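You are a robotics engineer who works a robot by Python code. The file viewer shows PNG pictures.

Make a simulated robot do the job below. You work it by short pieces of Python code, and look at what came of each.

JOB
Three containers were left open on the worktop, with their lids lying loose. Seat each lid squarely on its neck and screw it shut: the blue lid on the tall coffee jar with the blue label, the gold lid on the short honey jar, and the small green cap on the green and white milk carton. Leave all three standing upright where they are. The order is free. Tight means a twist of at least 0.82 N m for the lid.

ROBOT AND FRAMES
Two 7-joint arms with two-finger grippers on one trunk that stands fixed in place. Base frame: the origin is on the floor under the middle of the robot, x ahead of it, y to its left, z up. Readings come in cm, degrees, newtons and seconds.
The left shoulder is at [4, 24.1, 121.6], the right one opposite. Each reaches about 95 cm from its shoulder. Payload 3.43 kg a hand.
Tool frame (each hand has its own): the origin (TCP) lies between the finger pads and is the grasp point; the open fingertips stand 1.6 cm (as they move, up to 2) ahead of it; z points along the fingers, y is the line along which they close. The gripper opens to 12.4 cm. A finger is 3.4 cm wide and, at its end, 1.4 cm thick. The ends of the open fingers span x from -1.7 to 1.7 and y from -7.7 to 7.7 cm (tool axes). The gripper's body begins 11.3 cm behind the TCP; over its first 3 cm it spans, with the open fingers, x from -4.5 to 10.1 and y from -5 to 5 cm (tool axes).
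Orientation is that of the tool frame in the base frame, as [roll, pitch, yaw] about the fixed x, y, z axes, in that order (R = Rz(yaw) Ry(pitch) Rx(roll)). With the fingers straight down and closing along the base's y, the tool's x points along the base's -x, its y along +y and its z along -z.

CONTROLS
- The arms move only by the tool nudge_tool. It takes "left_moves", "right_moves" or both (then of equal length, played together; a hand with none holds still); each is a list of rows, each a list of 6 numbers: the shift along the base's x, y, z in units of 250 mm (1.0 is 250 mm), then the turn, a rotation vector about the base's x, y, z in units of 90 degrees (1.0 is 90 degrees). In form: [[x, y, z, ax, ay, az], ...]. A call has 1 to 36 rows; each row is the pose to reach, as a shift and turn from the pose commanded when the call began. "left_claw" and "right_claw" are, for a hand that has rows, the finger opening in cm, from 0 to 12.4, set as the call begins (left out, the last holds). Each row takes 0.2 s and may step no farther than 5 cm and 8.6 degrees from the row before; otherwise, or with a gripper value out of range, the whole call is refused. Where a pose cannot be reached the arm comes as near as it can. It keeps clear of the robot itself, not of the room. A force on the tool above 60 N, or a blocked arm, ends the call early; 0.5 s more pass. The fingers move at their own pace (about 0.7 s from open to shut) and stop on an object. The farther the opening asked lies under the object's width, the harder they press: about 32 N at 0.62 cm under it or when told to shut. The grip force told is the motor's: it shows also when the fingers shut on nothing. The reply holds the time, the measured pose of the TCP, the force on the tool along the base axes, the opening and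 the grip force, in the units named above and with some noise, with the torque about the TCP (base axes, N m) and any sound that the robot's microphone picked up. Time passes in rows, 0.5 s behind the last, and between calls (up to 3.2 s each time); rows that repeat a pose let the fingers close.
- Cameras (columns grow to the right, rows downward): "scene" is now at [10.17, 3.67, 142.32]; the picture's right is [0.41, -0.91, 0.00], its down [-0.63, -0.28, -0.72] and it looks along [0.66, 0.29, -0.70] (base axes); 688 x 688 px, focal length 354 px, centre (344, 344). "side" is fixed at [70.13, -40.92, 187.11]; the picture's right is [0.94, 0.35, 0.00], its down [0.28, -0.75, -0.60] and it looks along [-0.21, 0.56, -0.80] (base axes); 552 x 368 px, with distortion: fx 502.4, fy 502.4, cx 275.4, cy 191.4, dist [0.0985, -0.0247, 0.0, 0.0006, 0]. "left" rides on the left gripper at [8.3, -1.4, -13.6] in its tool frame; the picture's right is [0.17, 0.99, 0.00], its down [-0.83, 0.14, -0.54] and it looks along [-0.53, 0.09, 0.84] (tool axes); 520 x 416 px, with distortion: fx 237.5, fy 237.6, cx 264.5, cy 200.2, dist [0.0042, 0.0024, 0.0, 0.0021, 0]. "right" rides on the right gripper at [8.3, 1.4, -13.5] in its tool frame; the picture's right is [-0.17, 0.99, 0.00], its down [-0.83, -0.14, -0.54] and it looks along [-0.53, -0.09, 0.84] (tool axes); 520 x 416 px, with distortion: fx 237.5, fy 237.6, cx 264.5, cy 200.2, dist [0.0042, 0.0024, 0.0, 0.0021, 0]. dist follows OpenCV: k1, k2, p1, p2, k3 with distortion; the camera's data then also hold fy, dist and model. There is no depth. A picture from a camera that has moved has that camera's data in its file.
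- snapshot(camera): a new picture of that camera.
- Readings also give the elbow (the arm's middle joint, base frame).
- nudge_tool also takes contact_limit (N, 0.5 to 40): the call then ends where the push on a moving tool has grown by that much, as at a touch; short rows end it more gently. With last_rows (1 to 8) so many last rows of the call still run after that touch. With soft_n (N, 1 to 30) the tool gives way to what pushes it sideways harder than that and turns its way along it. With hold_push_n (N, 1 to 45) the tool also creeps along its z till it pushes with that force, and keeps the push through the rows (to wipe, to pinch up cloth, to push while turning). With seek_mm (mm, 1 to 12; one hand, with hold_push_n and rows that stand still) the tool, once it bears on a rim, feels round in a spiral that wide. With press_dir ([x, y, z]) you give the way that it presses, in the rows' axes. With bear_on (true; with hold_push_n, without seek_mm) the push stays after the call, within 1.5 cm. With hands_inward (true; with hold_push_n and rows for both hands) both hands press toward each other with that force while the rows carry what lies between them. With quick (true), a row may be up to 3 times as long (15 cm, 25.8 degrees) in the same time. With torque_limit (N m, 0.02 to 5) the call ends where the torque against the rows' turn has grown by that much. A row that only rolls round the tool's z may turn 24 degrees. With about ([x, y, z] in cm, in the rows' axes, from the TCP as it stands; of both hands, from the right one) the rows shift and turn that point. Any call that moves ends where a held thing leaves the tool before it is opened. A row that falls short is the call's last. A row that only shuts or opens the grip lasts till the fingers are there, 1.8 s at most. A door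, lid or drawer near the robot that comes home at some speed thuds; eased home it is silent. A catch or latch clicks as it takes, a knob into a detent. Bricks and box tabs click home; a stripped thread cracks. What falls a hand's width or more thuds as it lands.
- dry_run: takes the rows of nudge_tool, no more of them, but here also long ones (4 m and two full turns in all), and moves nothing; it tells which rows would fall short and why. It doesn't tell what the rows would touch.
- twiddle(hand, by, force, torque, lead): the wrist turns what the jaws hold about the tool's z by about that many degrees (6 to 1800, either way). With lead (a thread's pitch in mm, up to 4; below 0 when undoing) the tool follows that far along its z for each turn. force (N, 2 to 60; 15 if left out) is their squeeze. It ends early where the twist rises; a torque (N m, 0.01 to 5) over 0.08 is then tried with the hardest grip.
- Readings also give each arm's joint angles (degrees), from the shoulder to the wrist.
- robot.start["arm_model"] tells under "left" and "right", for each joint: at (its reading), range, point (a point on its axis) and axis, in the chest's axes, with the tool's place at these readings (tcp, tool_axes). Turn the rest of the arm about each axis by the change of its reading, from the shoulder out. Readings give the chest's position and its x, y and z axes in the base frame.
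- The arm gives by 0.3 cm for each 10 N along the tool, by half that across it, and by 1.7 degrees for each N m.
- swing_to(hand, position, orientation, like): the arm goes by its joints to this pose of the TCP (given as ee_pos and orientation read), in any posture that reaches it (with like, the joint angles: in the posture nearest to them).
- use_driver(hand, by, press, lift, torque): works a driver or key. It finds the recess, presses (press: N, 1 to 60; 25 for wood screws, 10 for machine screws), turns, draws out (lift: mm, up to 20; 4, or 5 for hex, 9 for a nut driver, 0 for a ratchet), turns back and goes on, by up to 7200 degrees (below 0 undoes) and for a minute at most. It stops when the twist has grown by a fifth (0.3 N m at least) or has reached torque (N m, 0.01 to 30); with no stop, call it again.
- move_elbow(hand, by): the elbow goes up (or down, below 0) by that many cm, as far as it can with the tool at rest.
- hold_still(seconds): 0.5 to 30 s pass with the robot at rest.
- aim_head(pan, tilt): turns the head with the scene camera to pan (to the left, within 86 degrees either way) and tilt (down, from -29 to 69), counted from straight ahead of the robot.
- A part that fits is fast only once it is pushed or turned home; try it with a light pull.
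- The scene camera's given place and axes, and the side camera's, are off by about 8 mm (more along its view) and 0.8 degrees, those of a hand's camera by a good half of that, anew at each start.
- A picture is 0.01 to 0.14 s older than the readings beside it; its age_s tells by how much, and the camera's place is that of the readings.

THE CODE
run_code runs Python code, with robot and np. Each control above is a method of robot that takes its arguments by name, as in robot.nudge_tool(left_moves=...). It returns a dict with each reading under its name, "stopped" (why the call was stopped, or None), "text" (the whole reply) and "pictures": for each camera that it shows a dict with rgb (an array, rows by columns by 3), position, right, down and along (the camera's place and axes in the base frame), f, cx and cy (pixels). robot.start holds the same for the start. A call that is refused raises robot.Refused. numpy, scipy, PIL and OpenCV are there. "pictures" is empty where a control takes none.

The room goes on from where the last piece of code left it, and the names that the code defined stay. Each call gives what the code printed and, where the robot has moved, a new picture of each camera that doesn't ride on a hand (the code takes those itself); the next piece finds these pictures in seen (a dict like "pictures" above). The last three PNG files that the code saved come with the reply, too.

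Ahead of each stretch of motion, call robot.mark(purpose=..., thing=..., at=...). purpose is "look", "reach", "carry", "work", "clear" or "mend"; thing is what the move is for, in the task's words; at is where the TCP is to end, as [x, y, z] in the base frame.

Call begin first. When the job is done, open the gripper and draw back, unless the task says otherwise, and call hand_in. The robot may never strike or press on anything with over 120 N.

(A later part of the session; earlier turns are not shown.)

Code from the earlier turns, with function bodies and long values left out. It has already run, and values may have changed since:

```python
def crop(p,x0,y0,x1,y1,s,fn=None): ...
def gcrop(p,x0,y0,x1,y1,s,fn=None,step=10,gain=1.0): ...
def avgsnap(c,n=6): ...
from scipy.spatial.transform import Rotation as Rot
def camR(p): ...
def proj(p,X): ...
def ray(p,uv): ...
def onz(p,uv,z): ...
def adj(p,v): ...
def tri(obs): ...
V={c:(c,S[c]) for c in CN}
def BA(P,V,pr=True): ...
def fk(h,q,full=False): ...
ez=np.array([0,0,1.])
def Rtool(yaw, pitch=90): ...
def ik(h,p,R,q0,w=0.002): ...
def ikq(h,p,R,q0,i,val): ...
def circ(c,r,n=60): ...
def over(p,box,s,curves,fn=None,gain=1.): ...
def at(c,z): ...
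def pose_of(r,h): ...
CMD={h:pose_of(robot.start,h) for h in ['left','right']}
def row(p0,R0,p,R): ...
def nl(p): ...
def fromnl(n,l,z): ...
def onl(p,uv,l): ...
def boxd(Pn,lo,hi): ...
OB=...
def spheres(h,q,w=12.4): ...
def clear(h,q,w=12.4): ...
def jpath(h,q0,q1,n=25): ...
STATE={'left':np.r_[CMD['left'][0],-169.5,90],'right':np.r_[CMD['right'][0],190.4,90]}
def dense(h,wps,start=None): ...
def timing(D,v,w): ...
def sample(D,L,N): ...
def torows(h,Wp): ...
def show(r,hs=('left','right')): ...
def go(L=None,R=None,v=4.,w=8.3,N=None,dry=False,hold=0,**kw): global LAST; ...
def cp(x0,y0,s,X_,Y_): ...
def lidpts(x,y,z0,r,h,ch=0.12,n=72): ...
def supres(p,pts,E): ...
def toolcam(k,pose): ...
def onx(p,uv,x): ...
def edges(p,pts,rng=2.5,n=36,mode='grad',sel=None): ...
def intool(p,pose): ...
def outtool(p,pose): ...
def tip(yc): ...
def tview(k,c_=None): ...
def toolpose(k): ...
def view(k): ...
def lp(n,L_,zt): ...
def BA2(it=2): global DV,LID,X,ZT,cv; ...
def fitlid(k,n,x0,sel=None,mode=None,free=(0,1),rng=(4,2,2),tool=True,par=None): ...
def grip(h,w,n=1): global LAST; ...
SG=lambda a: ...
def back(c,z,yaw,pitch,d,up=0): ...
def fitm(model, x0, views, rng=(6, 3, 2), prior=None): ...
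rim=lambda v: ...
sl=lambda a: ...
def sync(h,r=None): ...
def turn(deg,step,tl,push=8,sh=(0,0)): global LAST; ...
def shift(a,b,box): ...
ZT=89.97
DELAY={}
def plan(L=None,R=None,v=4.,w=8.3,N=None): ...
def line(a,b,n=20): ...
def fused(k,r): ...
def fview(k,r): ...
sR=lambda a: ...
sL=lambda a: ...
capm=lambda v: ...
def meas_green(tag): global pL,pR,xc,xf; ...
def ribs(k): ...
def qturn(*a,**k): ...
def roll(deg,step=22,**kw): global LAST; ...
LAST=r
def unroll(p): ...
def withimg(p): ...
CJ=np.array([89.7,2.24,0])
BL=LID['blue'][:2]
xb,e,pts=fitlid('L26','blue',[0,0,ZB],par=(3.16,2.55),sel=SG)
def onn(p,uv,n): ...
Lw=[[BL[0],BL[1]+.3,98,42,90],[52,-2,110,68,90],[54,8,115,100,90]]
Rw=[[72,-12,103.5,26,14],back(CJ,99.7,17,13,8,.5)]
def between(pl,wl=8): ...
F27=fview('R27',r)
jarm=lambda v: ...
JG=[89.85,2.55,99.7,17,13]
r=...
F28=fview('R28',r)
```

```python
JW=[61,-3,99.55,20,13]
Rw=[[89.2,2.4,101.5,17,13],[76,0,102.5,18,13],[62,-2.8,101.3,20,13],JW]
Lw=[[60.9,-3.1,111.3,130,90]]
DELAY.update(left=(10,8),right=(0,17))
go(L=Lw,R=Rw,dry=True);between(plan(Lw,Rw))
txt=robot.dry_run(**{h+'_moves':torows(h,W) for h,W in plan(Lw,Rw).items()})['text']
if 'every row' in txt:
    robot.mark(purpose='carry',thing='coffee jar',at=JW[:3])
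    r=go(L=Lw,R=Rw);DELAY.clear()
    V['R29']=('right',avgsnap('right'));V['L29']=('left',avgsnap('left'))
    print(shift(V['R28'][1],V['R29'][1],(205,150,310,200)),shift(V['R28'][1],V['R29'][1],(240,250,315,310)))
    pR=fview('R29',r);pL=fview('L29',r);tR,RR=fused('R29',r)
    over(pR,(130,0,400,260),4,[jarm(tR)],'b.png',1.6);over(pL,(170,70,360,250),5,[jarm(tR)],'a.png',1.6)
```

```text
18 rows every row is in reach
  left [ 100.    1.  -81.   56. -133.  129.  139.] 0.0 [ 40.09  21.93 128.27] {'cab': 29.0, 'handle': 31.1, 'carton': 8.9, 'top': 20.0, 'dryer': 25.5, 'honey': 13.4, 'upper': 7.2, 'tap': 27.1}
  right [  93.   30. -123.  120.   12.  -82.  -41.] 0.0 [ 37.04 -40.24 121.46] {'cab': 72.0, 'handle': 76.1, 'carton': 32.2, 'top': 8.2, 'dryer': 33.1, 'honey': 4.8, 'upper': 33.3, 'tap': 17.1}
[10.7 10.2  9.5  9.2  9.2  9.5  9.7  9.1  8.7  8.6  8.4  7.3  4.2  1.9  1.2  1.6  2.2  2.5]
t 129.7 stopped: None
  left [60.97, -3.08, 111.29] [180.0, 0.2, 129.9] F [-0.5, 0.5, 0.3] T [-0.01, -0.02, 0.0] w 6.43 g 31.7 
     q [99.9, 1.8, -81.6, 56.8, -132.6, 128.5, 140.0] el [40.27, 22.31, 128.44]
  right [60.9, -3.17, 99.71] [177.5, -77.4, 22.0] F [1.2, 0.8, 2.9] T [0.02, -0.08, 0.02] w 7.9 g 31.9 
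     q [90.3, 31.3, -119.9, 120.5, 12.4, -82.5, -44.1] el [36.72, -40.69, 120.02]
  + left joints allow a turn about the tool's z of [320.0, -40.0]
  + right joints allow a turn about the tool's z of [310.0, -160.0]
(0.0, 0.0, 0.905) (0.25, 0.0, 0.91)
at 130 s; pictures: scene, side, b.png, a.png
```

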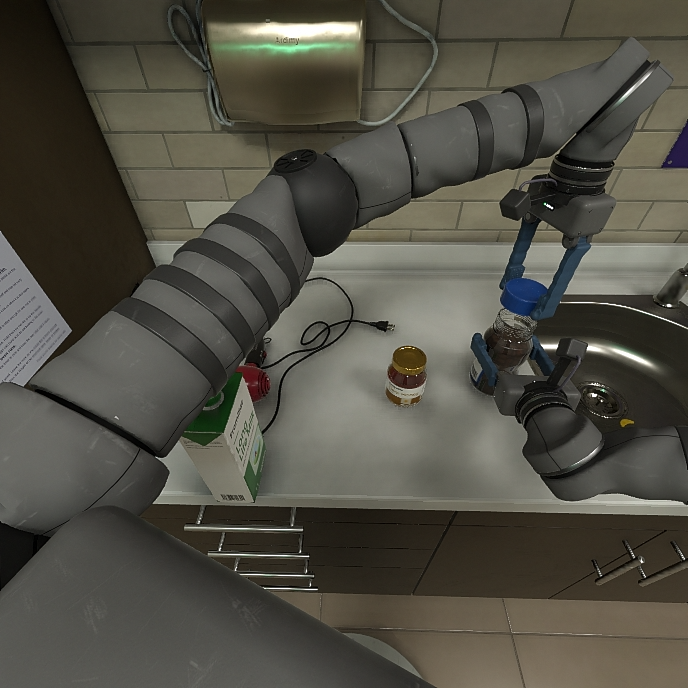

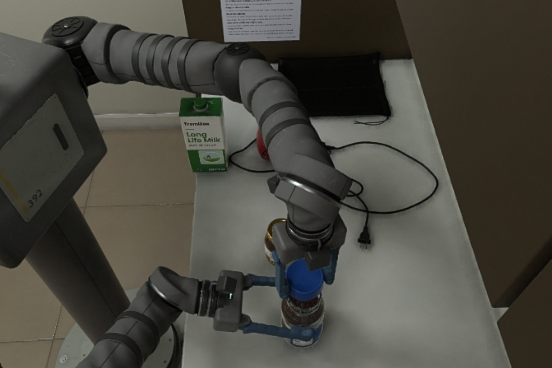

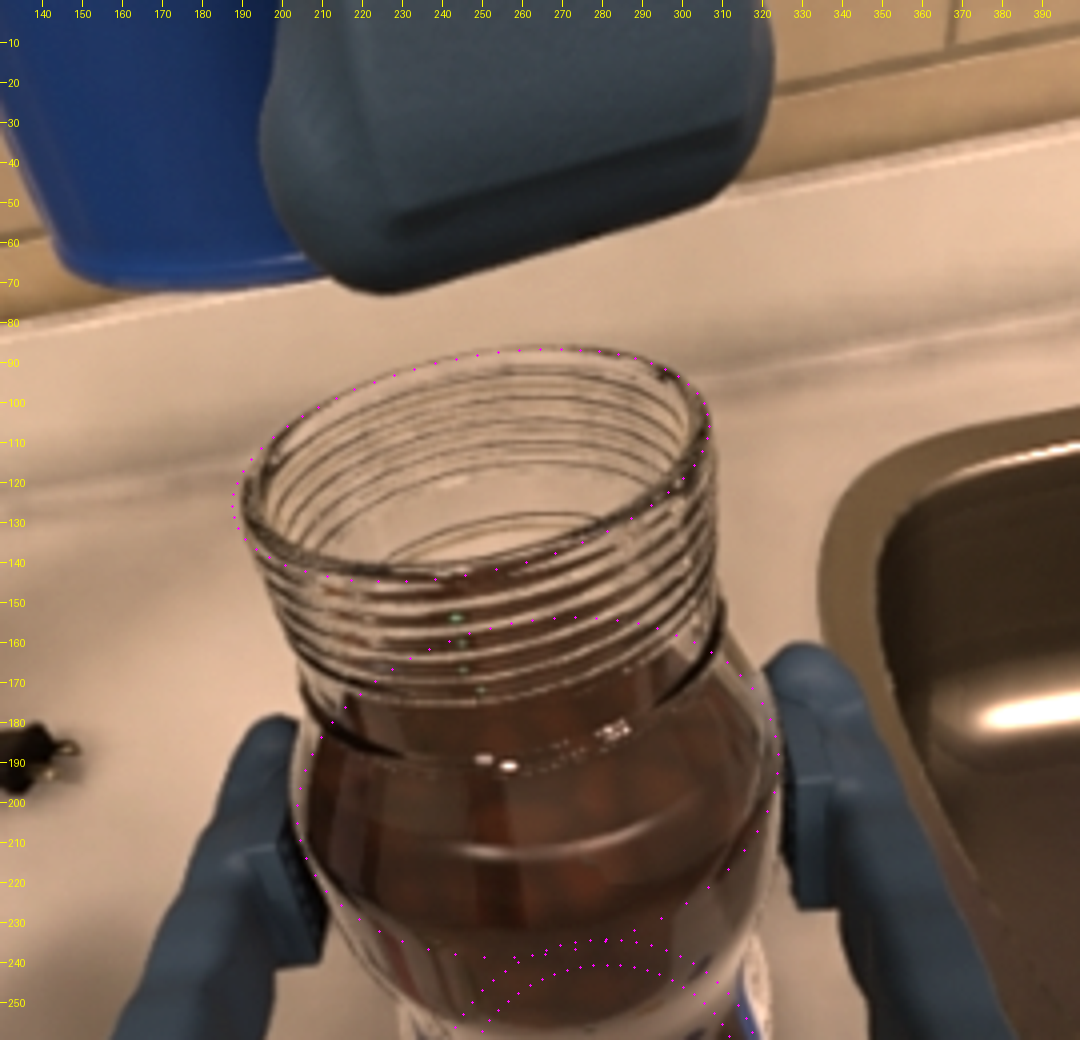

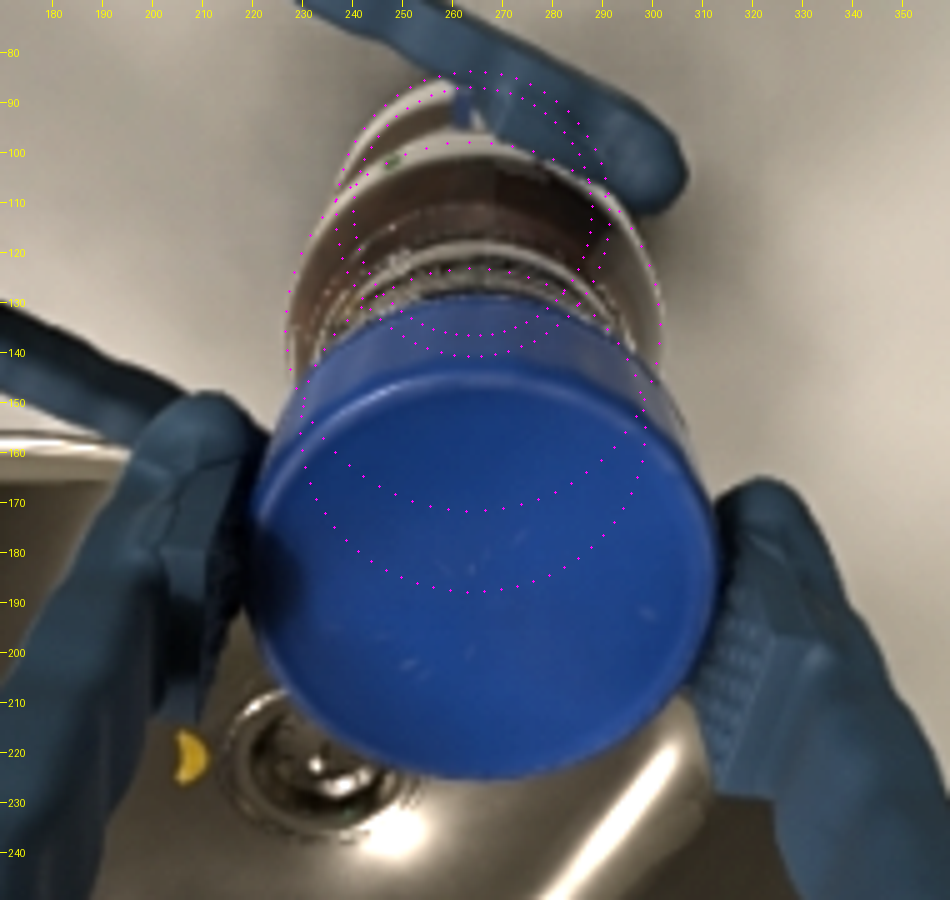

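```python
tL,RL=fused('L29',LAST)
xr,e=fitm(rim,[tR[0],tR[1],106.1,2.9],[(pR,None,'dark'),(pL,lambda a:225<a<315,'dark')],rng=(3,2,2));print('rim',xr,e,tR)
xj,e=fitm(lambda v:np.r_[circ((v[0],v[1],100.9),3.93,120),circ((v[0],v[1],98.6),3.93,120)],tR[:2],[(pR,lambda a:a<8 or a>350 or 150<a<180,'grad'),(pL,lambda a:175<a<200 or a>335,'grad')],rng=(3,2,2));print('body',xj,e)
def bluem(v):
    return lidpts(0,0,0,3.16,2.55,.12,120)@Rot.from_rotvec(np.radians(v[3])*RL[:,1]).as_matrix().T+v[:3]
xl,e=fitm(bluem,np.r_[RL@xb+tL,0],[(pR,lambda a:85<a<160,'grad'),(pL,lambda a:35<a<150 or 215<a<325,'grad')],rng=(8,4,2,2));print('lid',xl,e,RL@xb+tL,RL.T@(xl[:3]-tL))
over(pR,(110,0,380,260),4,[rim(xr),bluem(xl),circ((*xj,100.9),3.93)],'b.png',1.6);over(pL,(200,90,330,240),7,[rim(xr),bluem(xl),circ((*xj,100.9),3.93)],'a.png',1.6)
```

```text
rim [ 61.51  -2.85 105.79   3.03] [0.53, 1.12] [60.88 -3.1  99.72]
body [60.88 -3.13] [0.15, 1.25]
lid [ 60.66  -2.83 109.36  -5.97] [0.22, 0.44] [ 60.85  -2.93 109.09] [ 0.35 -0.06  1.91]
at 130 s; pictures: b.png, a.png
```

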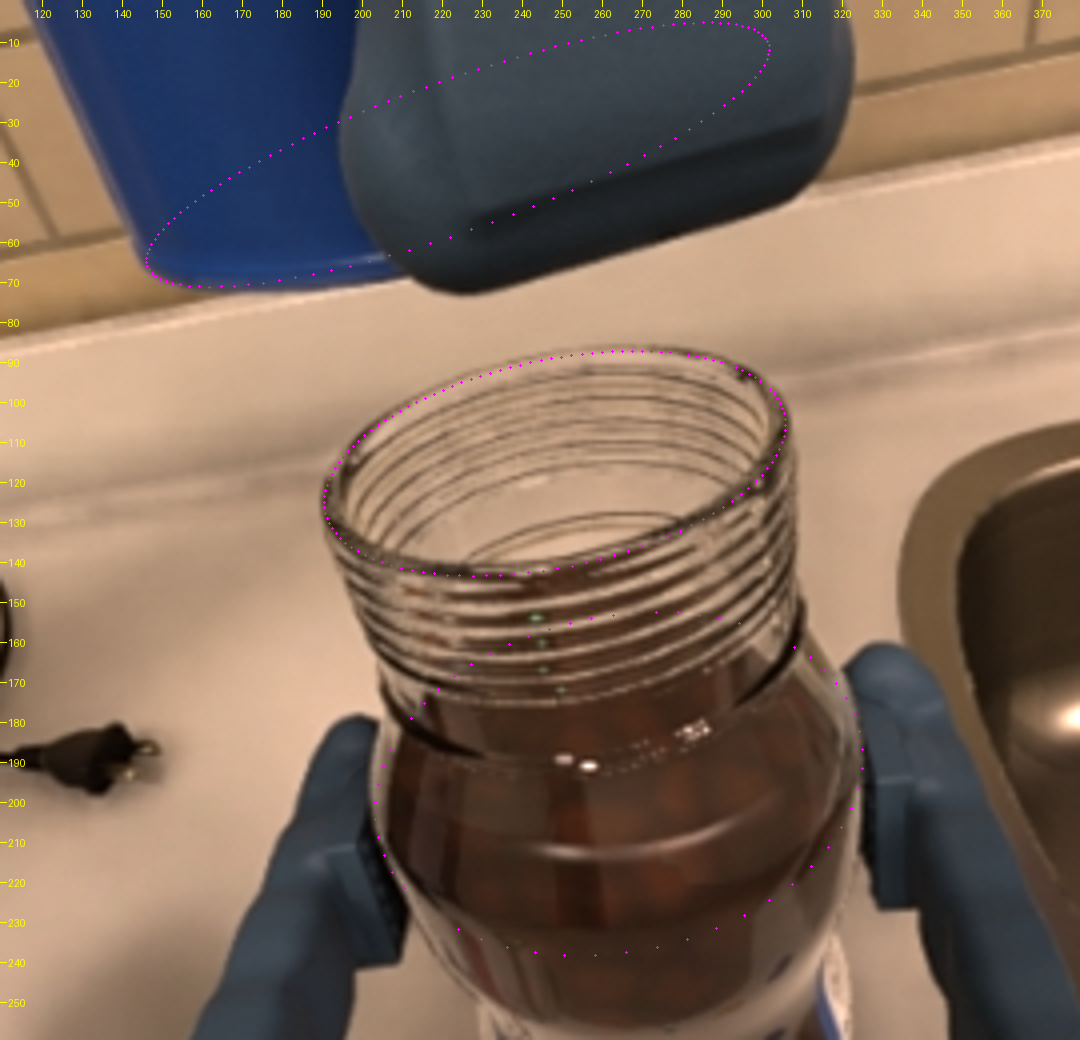

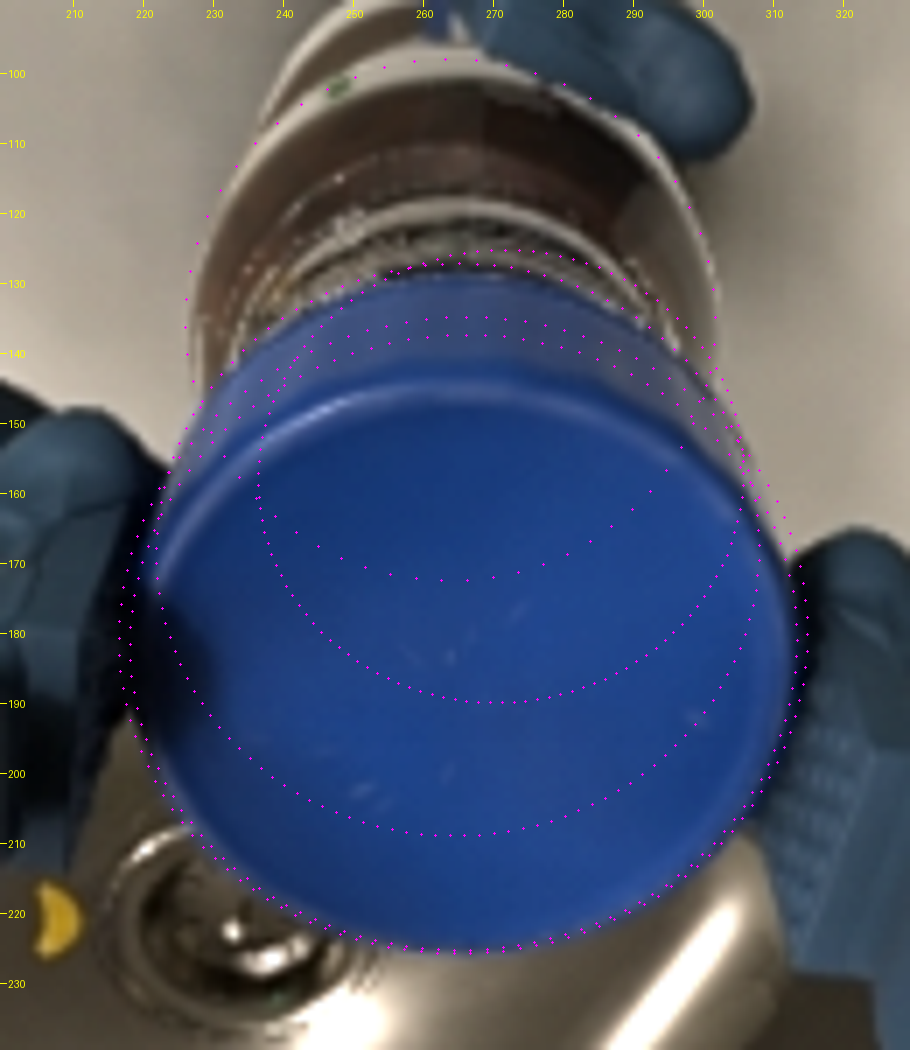

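```python
robot.mark(purpose='carry',thing='blue lid',at=[61.0,-3.2,106.4])
r=go(L=[[60.98,-3.22,108.85,150,90]],N=4)
def bluep(v): return np.r_[lidpts(*v[:3],3.16,2.55,.12,120),circ(v[:3]+[0,0,.08],3.22,120)]
def meas_blue(tag):
    global pR,pL,tL,RL,xr,xl
    V['R'+tag]=('right',avgsnap('right'));V['L'+tag]=('left',avgsnap('left'))
    pR=fview('R'+tag,LAST);pL=fview('L'+tag,LAST);tR,RR=fused('R'+tag,LAST);tL,RL=fused('L'+tag,LAST)
    q=dict(pR);q['rgb']=V['R29'][1]['rgb'];yv=RR[:,1]
    v,e=fitm(lambda v:circ(at(tR+v[0]*yv,v[1]),v[2],120),[0,106.1,2.9],[(q,None,'dark')],rng=(3,2,2));xr=np.r_[at(tR+v[0]*yv,v[1]),v[2]];print('rim',v,xr,e)
    c=RL@xb+tL
    v,e=fitm(lambda v:bluep(c+v[0]*yv+v[1]*ez),[0,0],[(pR,lambda a:85<a<260,'grad')],rng=(6,3,2));xl=c+v[0]*yv+v[1]*ez;print('lid by left',c,'by right',xl,e)
    over(pR,(130,0,380,240),4,[rim(xr),bluep(xl)[::2]],'b.png',1.6);over(pL,(200,90,330,240),7,[bluep(c)[::2],circ((*xr[:2],100.9),3.93),circ((*xr[:2],103.2),3)],'a.png',1.6)
meas_blue('30')
```

```text
t 131.1 stopped: None
  left [60.88, -3.08, 108.85] [-179.8, 0.0, 149.9] F [-1.0, 0.2, 0.4] T [0.03, -0.01, 0.03] w 6.43 g 31.9 
     q [95.4, 2.0, -77.7, 58.3, -138.7, 129.9, 159.6] el [40.25, 22.25, 125.63]
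  right [60.9, -3.17, 99.71] [177.6, -77.5, 22.1] F [3.0, 1.4, 3.6] T [-0.02, -0.09, 0.02] w 7.9 g 32.2 
     q [90.3, 31.4, -119.9, 120.5, 12.4, -82.5, -44.1] el [36.72, -40.69, 120.02]
  + left joints allow a turn about the tool's z of [340.0, -20.0]
rim [  0.05 106.12   2.85] [ 60.9   -3.18 106.12   2.85] [0.46]
lid by left [ 60.75  -3.   106.68] by right [ 60.72  -2.91 106.51] [0.65]
at 131 s; pictures: scene, side, b.png, a.png
```

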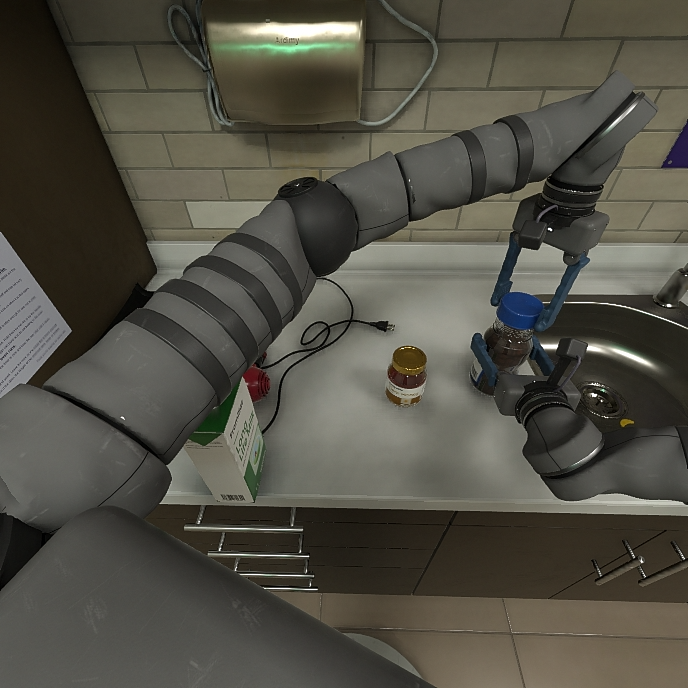

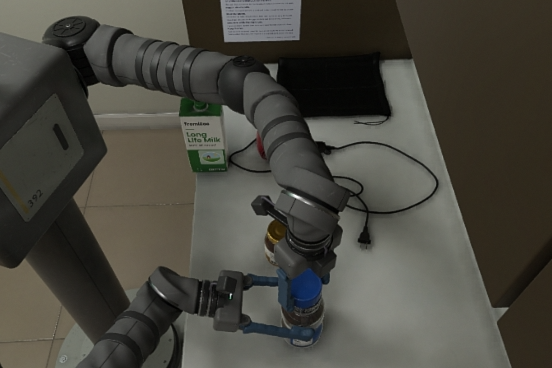

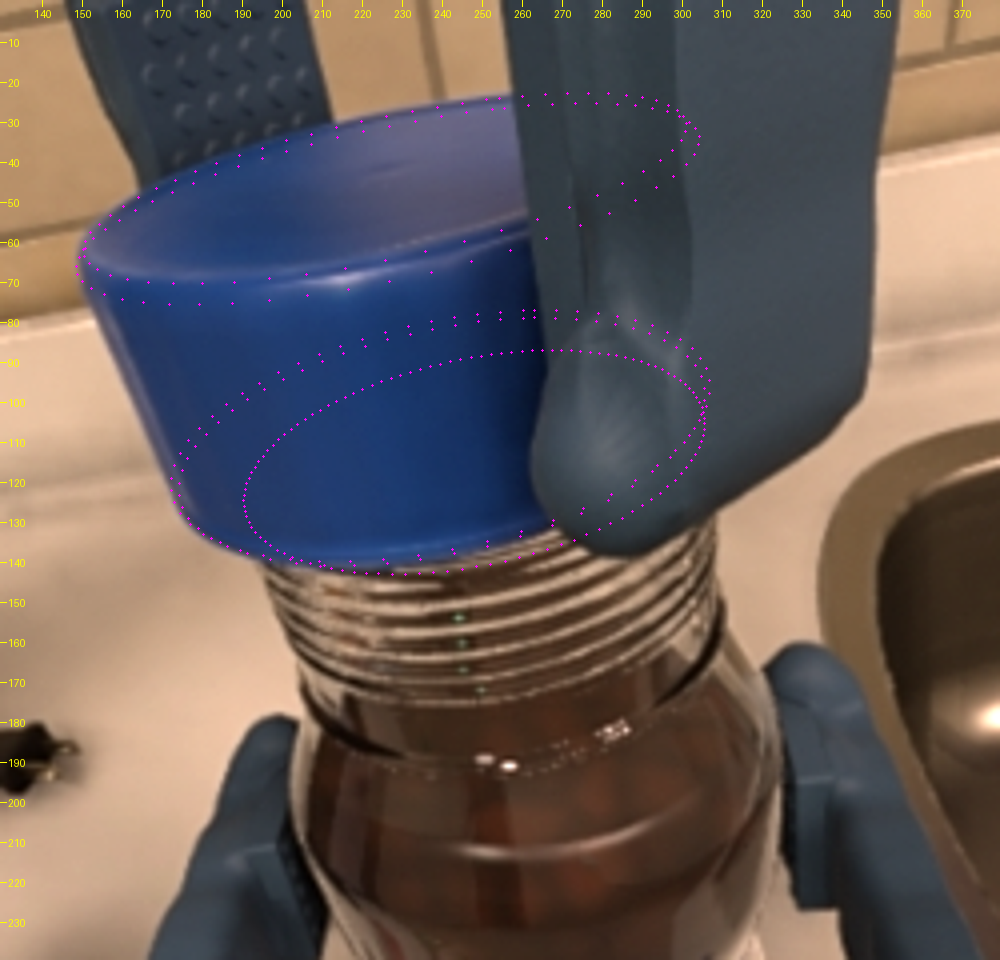

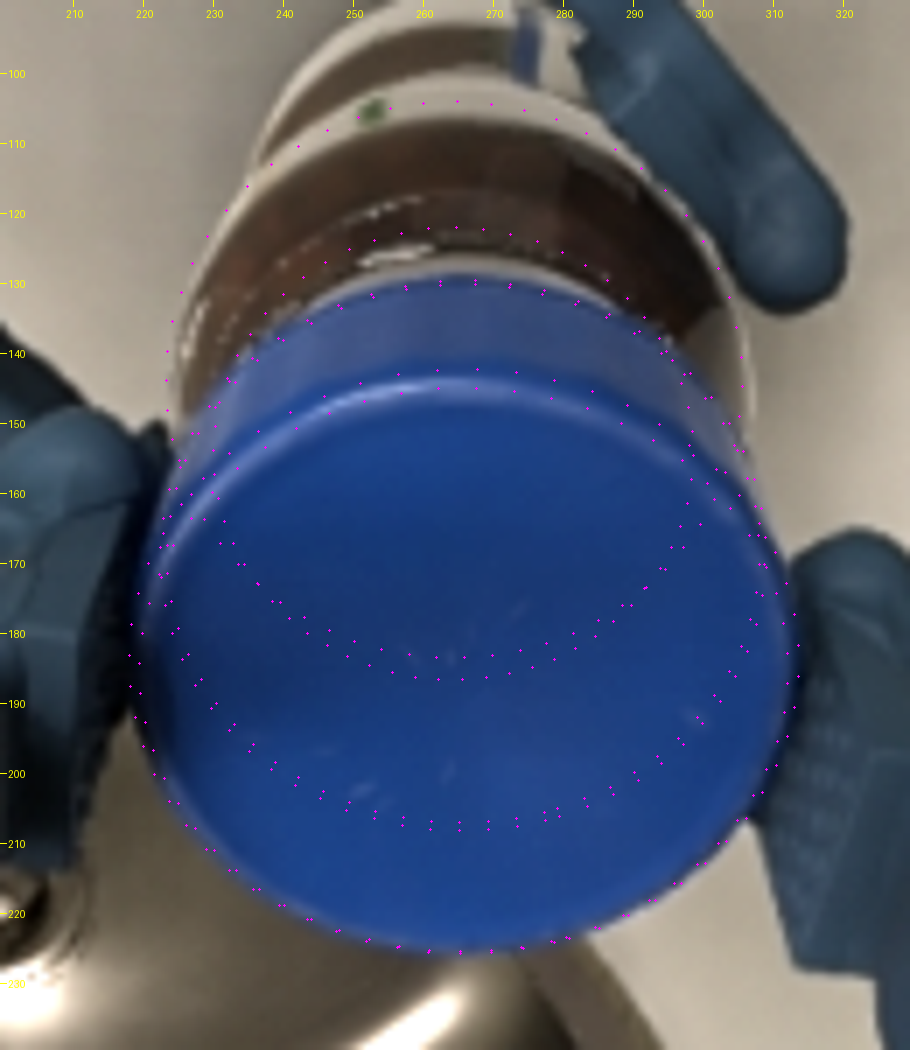

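```python
r=go(L=[[61.17,-3.39,108.7,150,90],[61.17,-3.39,106.0,150,90]],N=11,contact_limit=6)
meas_blue('31')
```

```text
t 133.6 stopped: stopped in row 10 (left hand): the force on the tool changed by as much as was asked; the commanded pose now lies on the row's line, as far along as the tool got
  left [61.24, -3.25, 106.44] [-179.8, 0.0, 149.8] F [0.8, 0.3, -0.4] T [-0.01, -0.03, -0.03] w 6.43 g 32.5 
     q [93.1, 1.8, -77.7, 58.5, -139.3, 127.8, 160.9] el [40.58, 22.08, 123.9]
  right [60.73, -3.12, 99.83] [177.6, -77.2, 21.9] F [-1.6, -0.5, -2.3] T [-0.05, 0.06, 0.02] w 7.9 g 31.4 
     q [90.5, 31.5, -119.9, 120.7, 12.7, -82.4, -44.3] el [36.9, -40.76, 120.27]
  + left joints allow a turn about the tool's z of [340.0, -20.0]
  + stopped in row 10 (left hand) the force on the tool changed by as much as was asked; the commanded pose now lies on the row's line, as far along as the tool got
rim [  0.06 106.19   2.85] [ 60.81  -3.21 106.19   2.85] [0.44]
lid by left [ 61.06  -3.2  104.3 ] by right [ 61.01  -3.07 104.45] [0.44]
at 134 s; pictures: scene, side, b.png, a.png
```

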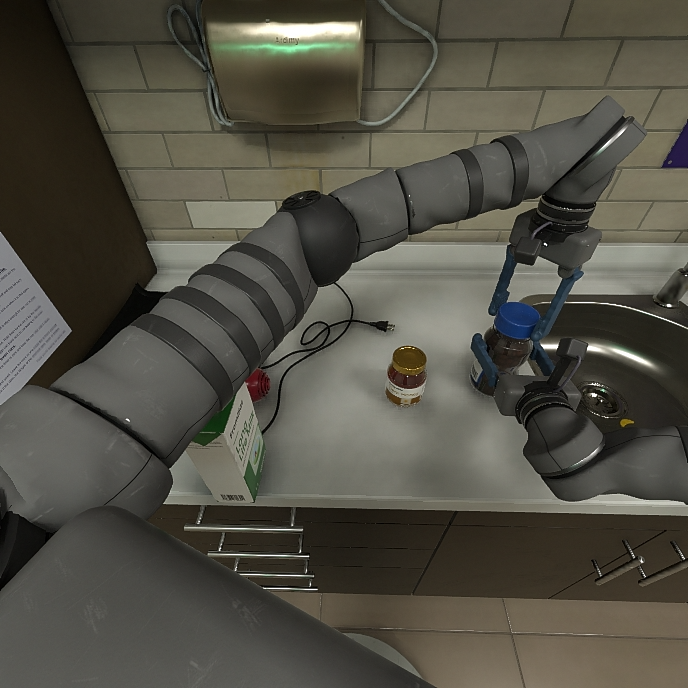

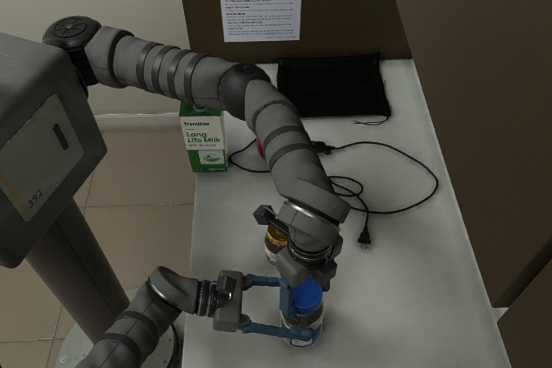

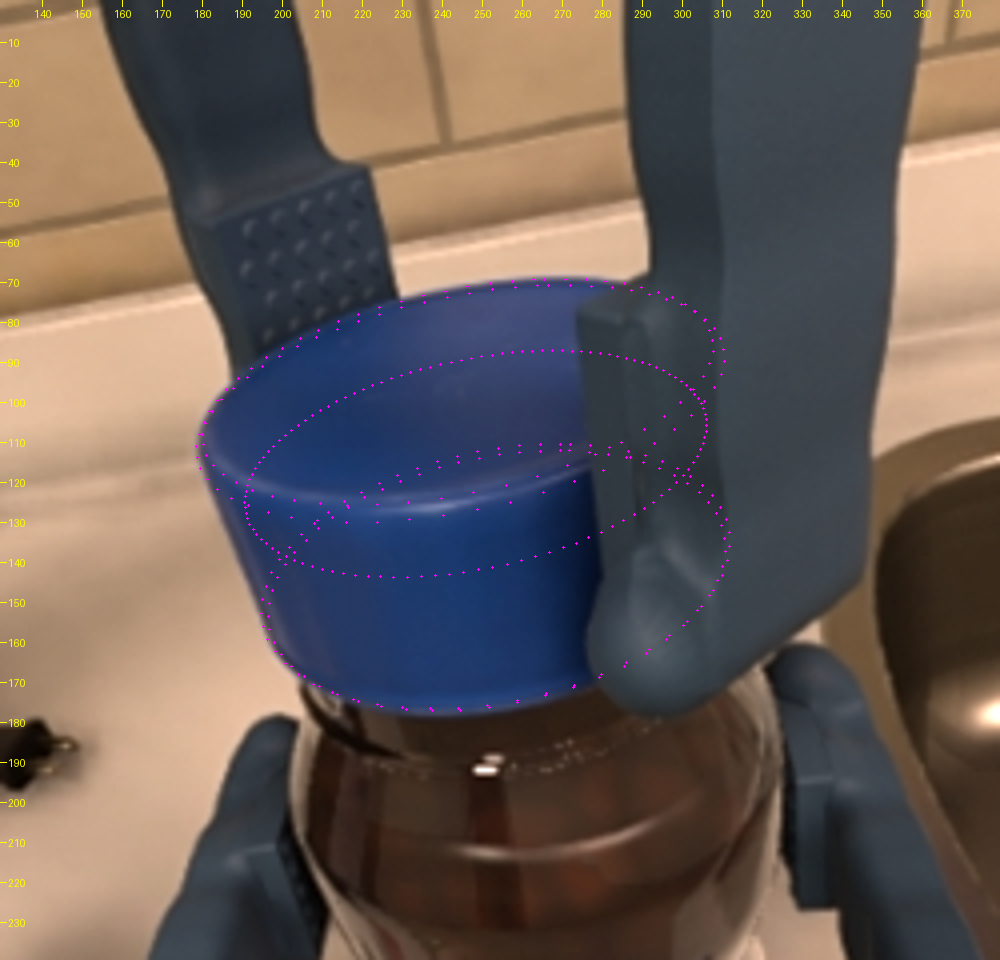

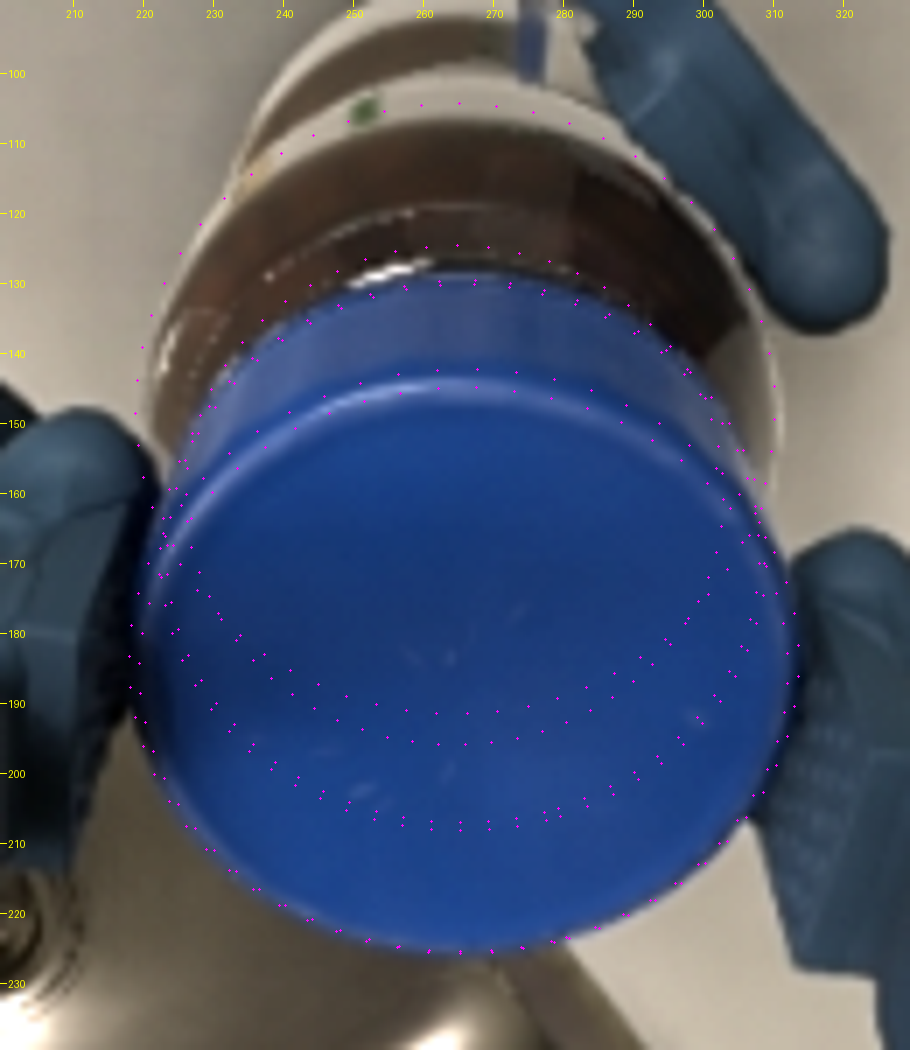

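```python
def turn(deg,step,tl,push=8,sh=(0,0),off=0.15):
    global LAST
    n=int(np.ceil(deg/step));j0=LAST['left_joint angles'][6];y=np.radians(STATE['left'][3])
    rows=[[sh[0]/25,sh[1]/25,0,0,0,-deg*(i+1)/n/90] for i in range(n)]
    kw={} if push is None else {'hold_push_n':push}
    r=robot.nudge_tool(left_moves=rows,torque_limit=tl,about=[float(off*np.cos(y)),float(off*np.sin(y)),0],**kw);LAST=r
    STATE['left'][3]+=r['left_joint angles'][6]-j0;sync('left');show(r);print(STATE['left']);return r
robot.mark(purpose='work',thing='blue lid',at=[61.0,-3.2,106.1])
sync('left')
r=turn(240,8,0.35,push=7,sh=(-.05,0))
V['R32']=('right',avgsnap('right'));V['L32']=('left',avgsnap('left'))
gcrop(V['R32'][1],130,30,380,320,3,'b.png',gain=1.6);gcrop(V['L32'][1],200,90,330,240,6,'a.png',gain=1.6)
```

```text
t 140.5 stopped: None
  left [61.09, -2.94, 106.16] [-179.7, 0.2, -89.9] F [0.4, 4.8, 9.5] T [0.1, -0.05, 0.02] w 6.43 g 32.1 
     q [105.4, 2.6, -102.1, 60.1, -105.4, 106.8, -68.2] el [39.49, 22.7, 130.74]
  right [60.87, -3.22, 99.75] [178.2, -77.2, 21.1] F [1.6, -3.5, -5.9] T [0.08, 0.02, -0.05] w 7.9 g 32.0 
     q [90.4, 31.6, -119.9, 120.6, 12.6, -82.3, -44.1] el [36.5, -40.83, 120.22]
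  + left joints allow a turn about the tool's z of [100.0, -250.0]
[ 61.09  -2.94 106.16 -89.9   90.2 ]
at 141 s; pictures: scene, side, b.png, a.png
```

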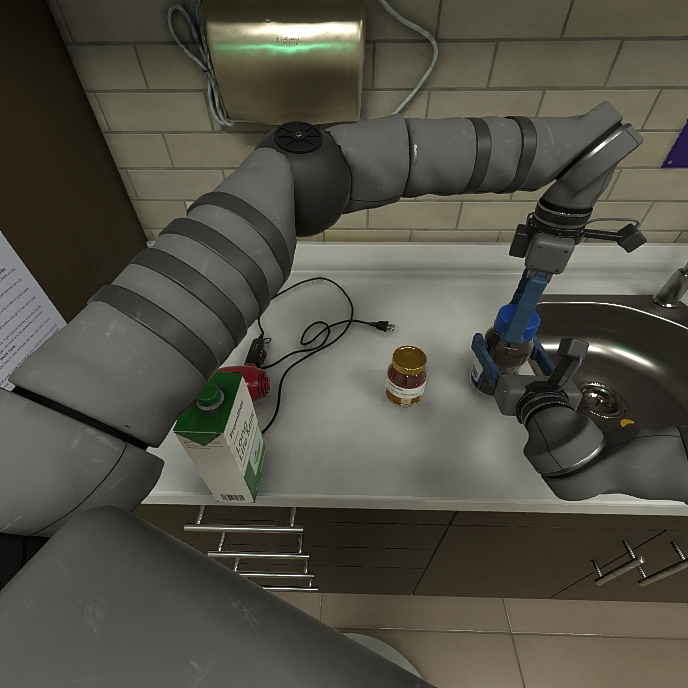

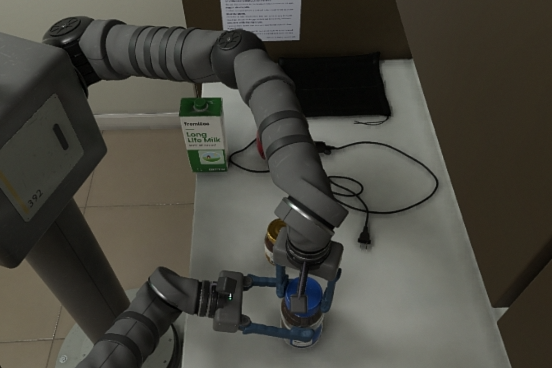

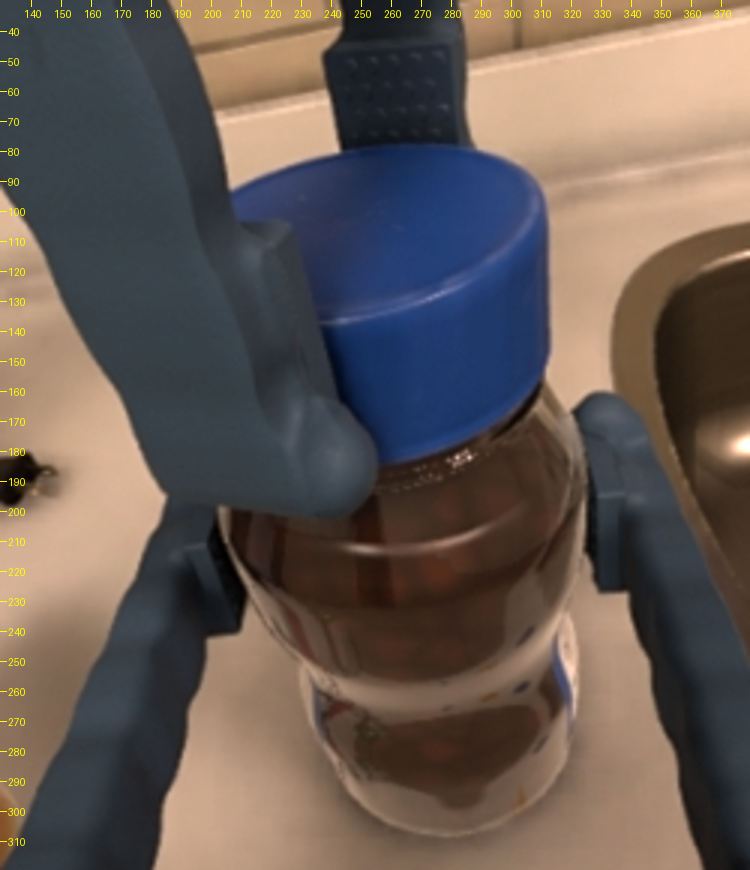

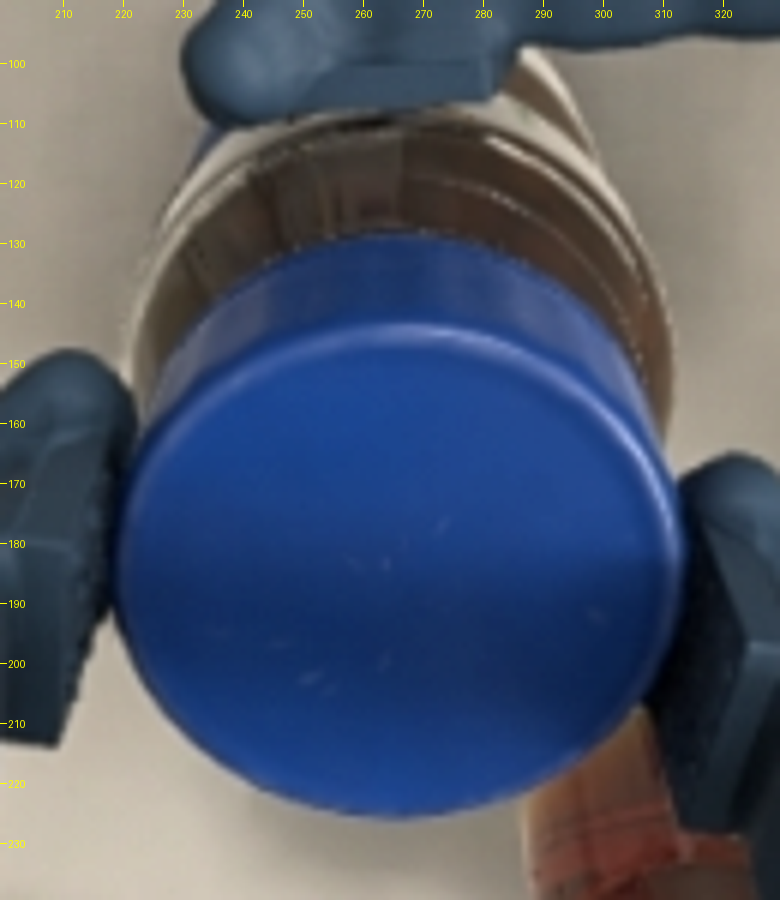

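```python
r=turn(21,3,1.3,push=6,sh=(0,.08))
V['L33']=('left',avgsnap('left'));V['R33']=('right',avgsnap('right'))
print(shift(V['L32'][1],V['L33'][1],(242,194,268,208)),shift(V['R32'][1],V['R33'][1],(285,235,322,302)))
```

```text
t 142.5 stopped: None
  left [61.09, -2.89, 106.19] [-179.7, -0.1, -110.4] F [-0.6, 3.2, 6.7] T [-0.02, -0.14, 0.25] w 6.43 g 32.1 
     q [105.9, 2.5, -103.2, 60.0, -103.7, 105.8, -88.8] el [39.66, 22.84, 130.72]
  right [60.87, -3.21, 99.75] [178.0, -77.2, 21.1] F [2.1, -2.2, -5.9] T [0.07, 0.08, -0.25] w 7.9 g 32.1 
     q [90.2, 31.4, -119.7, 120.6, 13.0, -83.0, -44.1] el [36.48, -40.76, 120.02]
  + left joints allow a turn about the tool's z of [80.0, -270.0]
[  61.09   -2.89  106.19 -110.4    89.9 ]
(-16.625, 8.0, 0.339) (0.0, 0.0, 1.0)
at 142 s; pictures: scene, side
```

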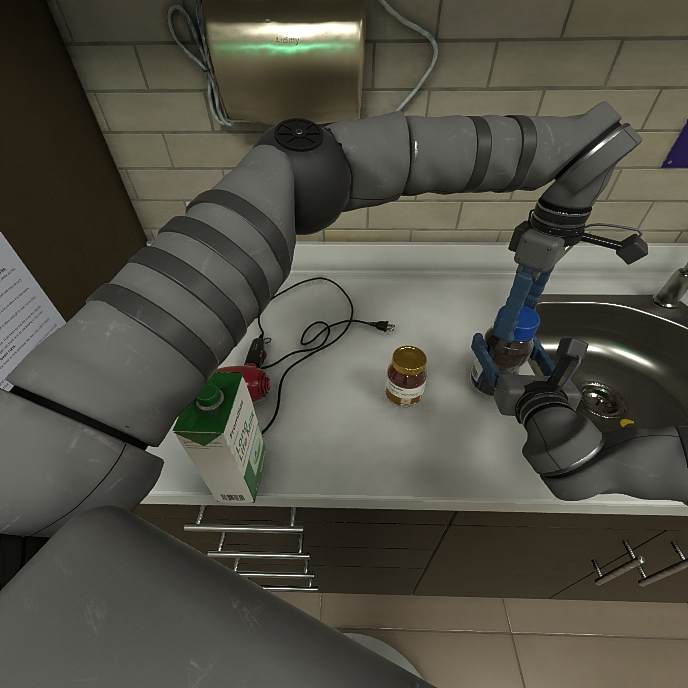

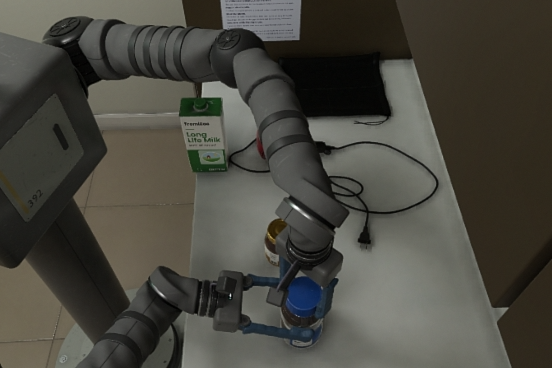

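```python
for dg in [10,8,8,8]:
    r=qturn(dg,2.5,1.2,push=6,sh=(0,.02))
    if r['stopped'] or (r['left_wrist_torque'][2]-r['right_wrist_torque'][2])/2>0.75: break
V['L34']=('left',avgsnap('left'));V['R34']=('right',avgsnap('right'))
print(STATE['left'],shift(V['R32'][1],V['R34'][1],(285,235,322,302)))
gcrop(V['R34'][1],130,30,380,320,3,'b.png',gain=1.6);gcrop(V['L34'][1],200,90,330,240,6,'a.png',gain=1.6)
```

```text
None j7 -97.6 z 106.18 T 0.81 -0.78 w 6.43 F [0.8, 1.0, 5.7] Rq6 -84.7 []
[  61.08   -2.87  106.18 -119.6    90.1 ] (0.0, 0.0, 0.999)
at 144 s; pictures: scene, side, b.png, a.png
```

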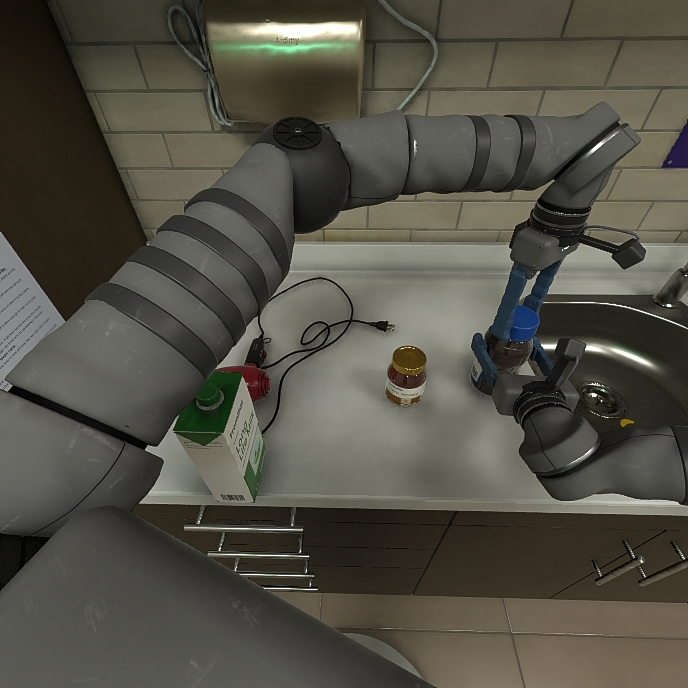

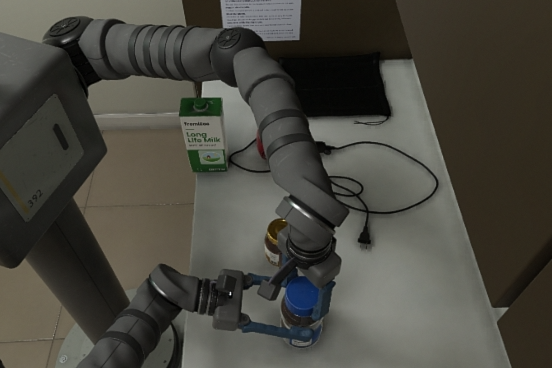

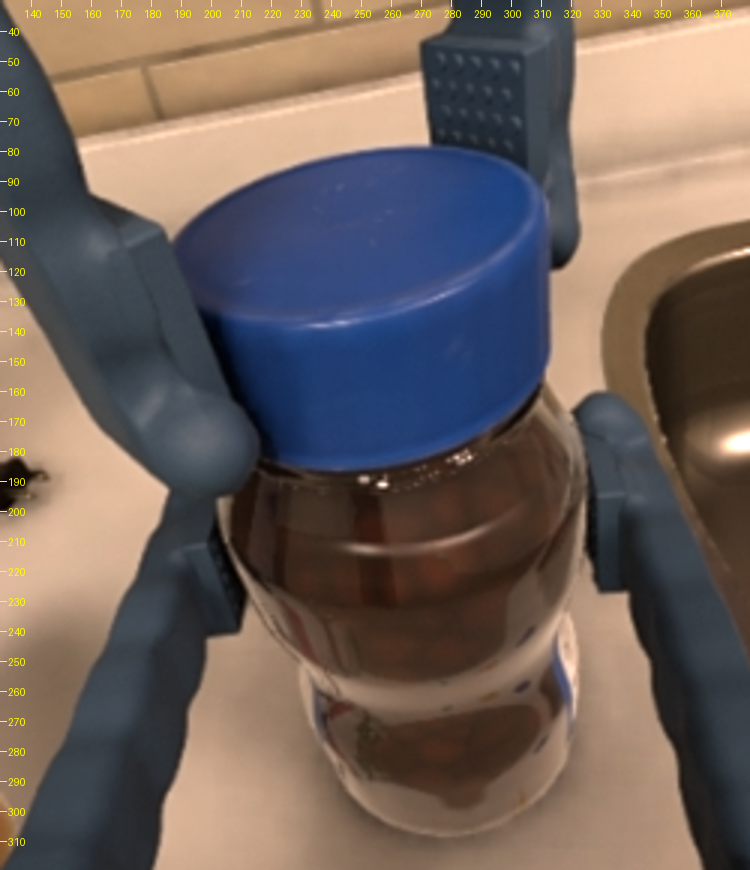

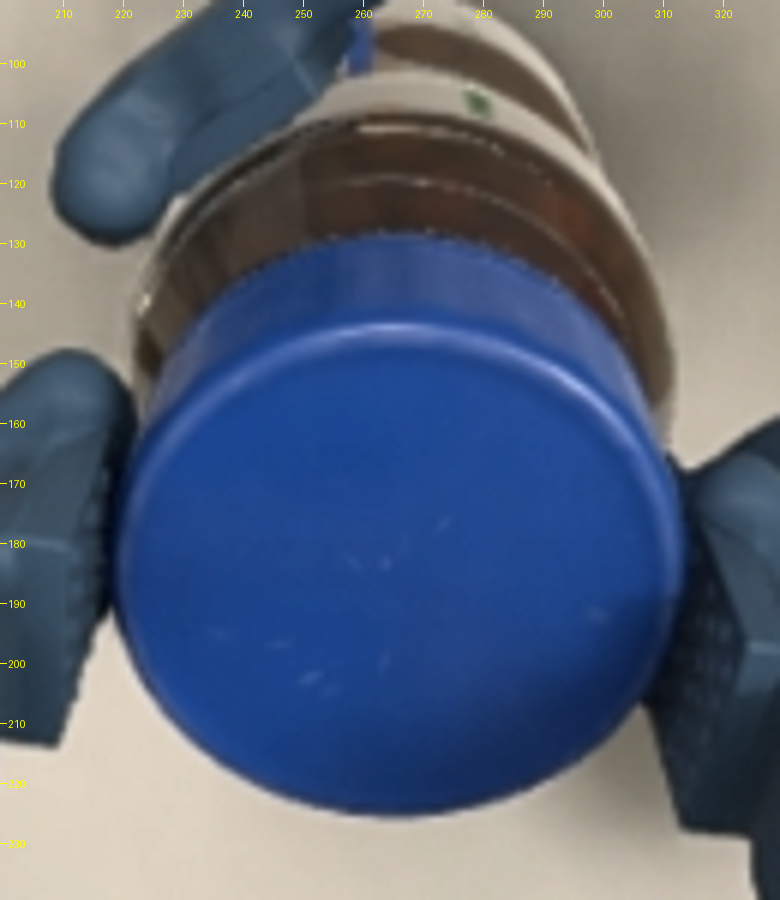

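```python
r=qturn(4,2,0.9,push=6)
V['L35']=('left',avgsnap('left'));V['R35']=('right',avgsnap('right'))
print(STATE['left'],shift(V['R32'][1],V['R35'][1],(285,235,322,302)),r['right_orientation'])
gcrop(V['L35'][1],200,90,330,240,6,'a.png',gain=1.6)
```

```text
None j7 -101.3 z 106.18 T 0.96 -0.99 w 6.43 F [0.5, 0.3, 5.5] Rq6 -85.1 []
[  61.13   -2.89  106.18 -122.9    90.1 ] (0.0, 0.0, 0.999) [177.8, -77.2, 20.1]
at 145 s; pictures: scene, side, a.png
```

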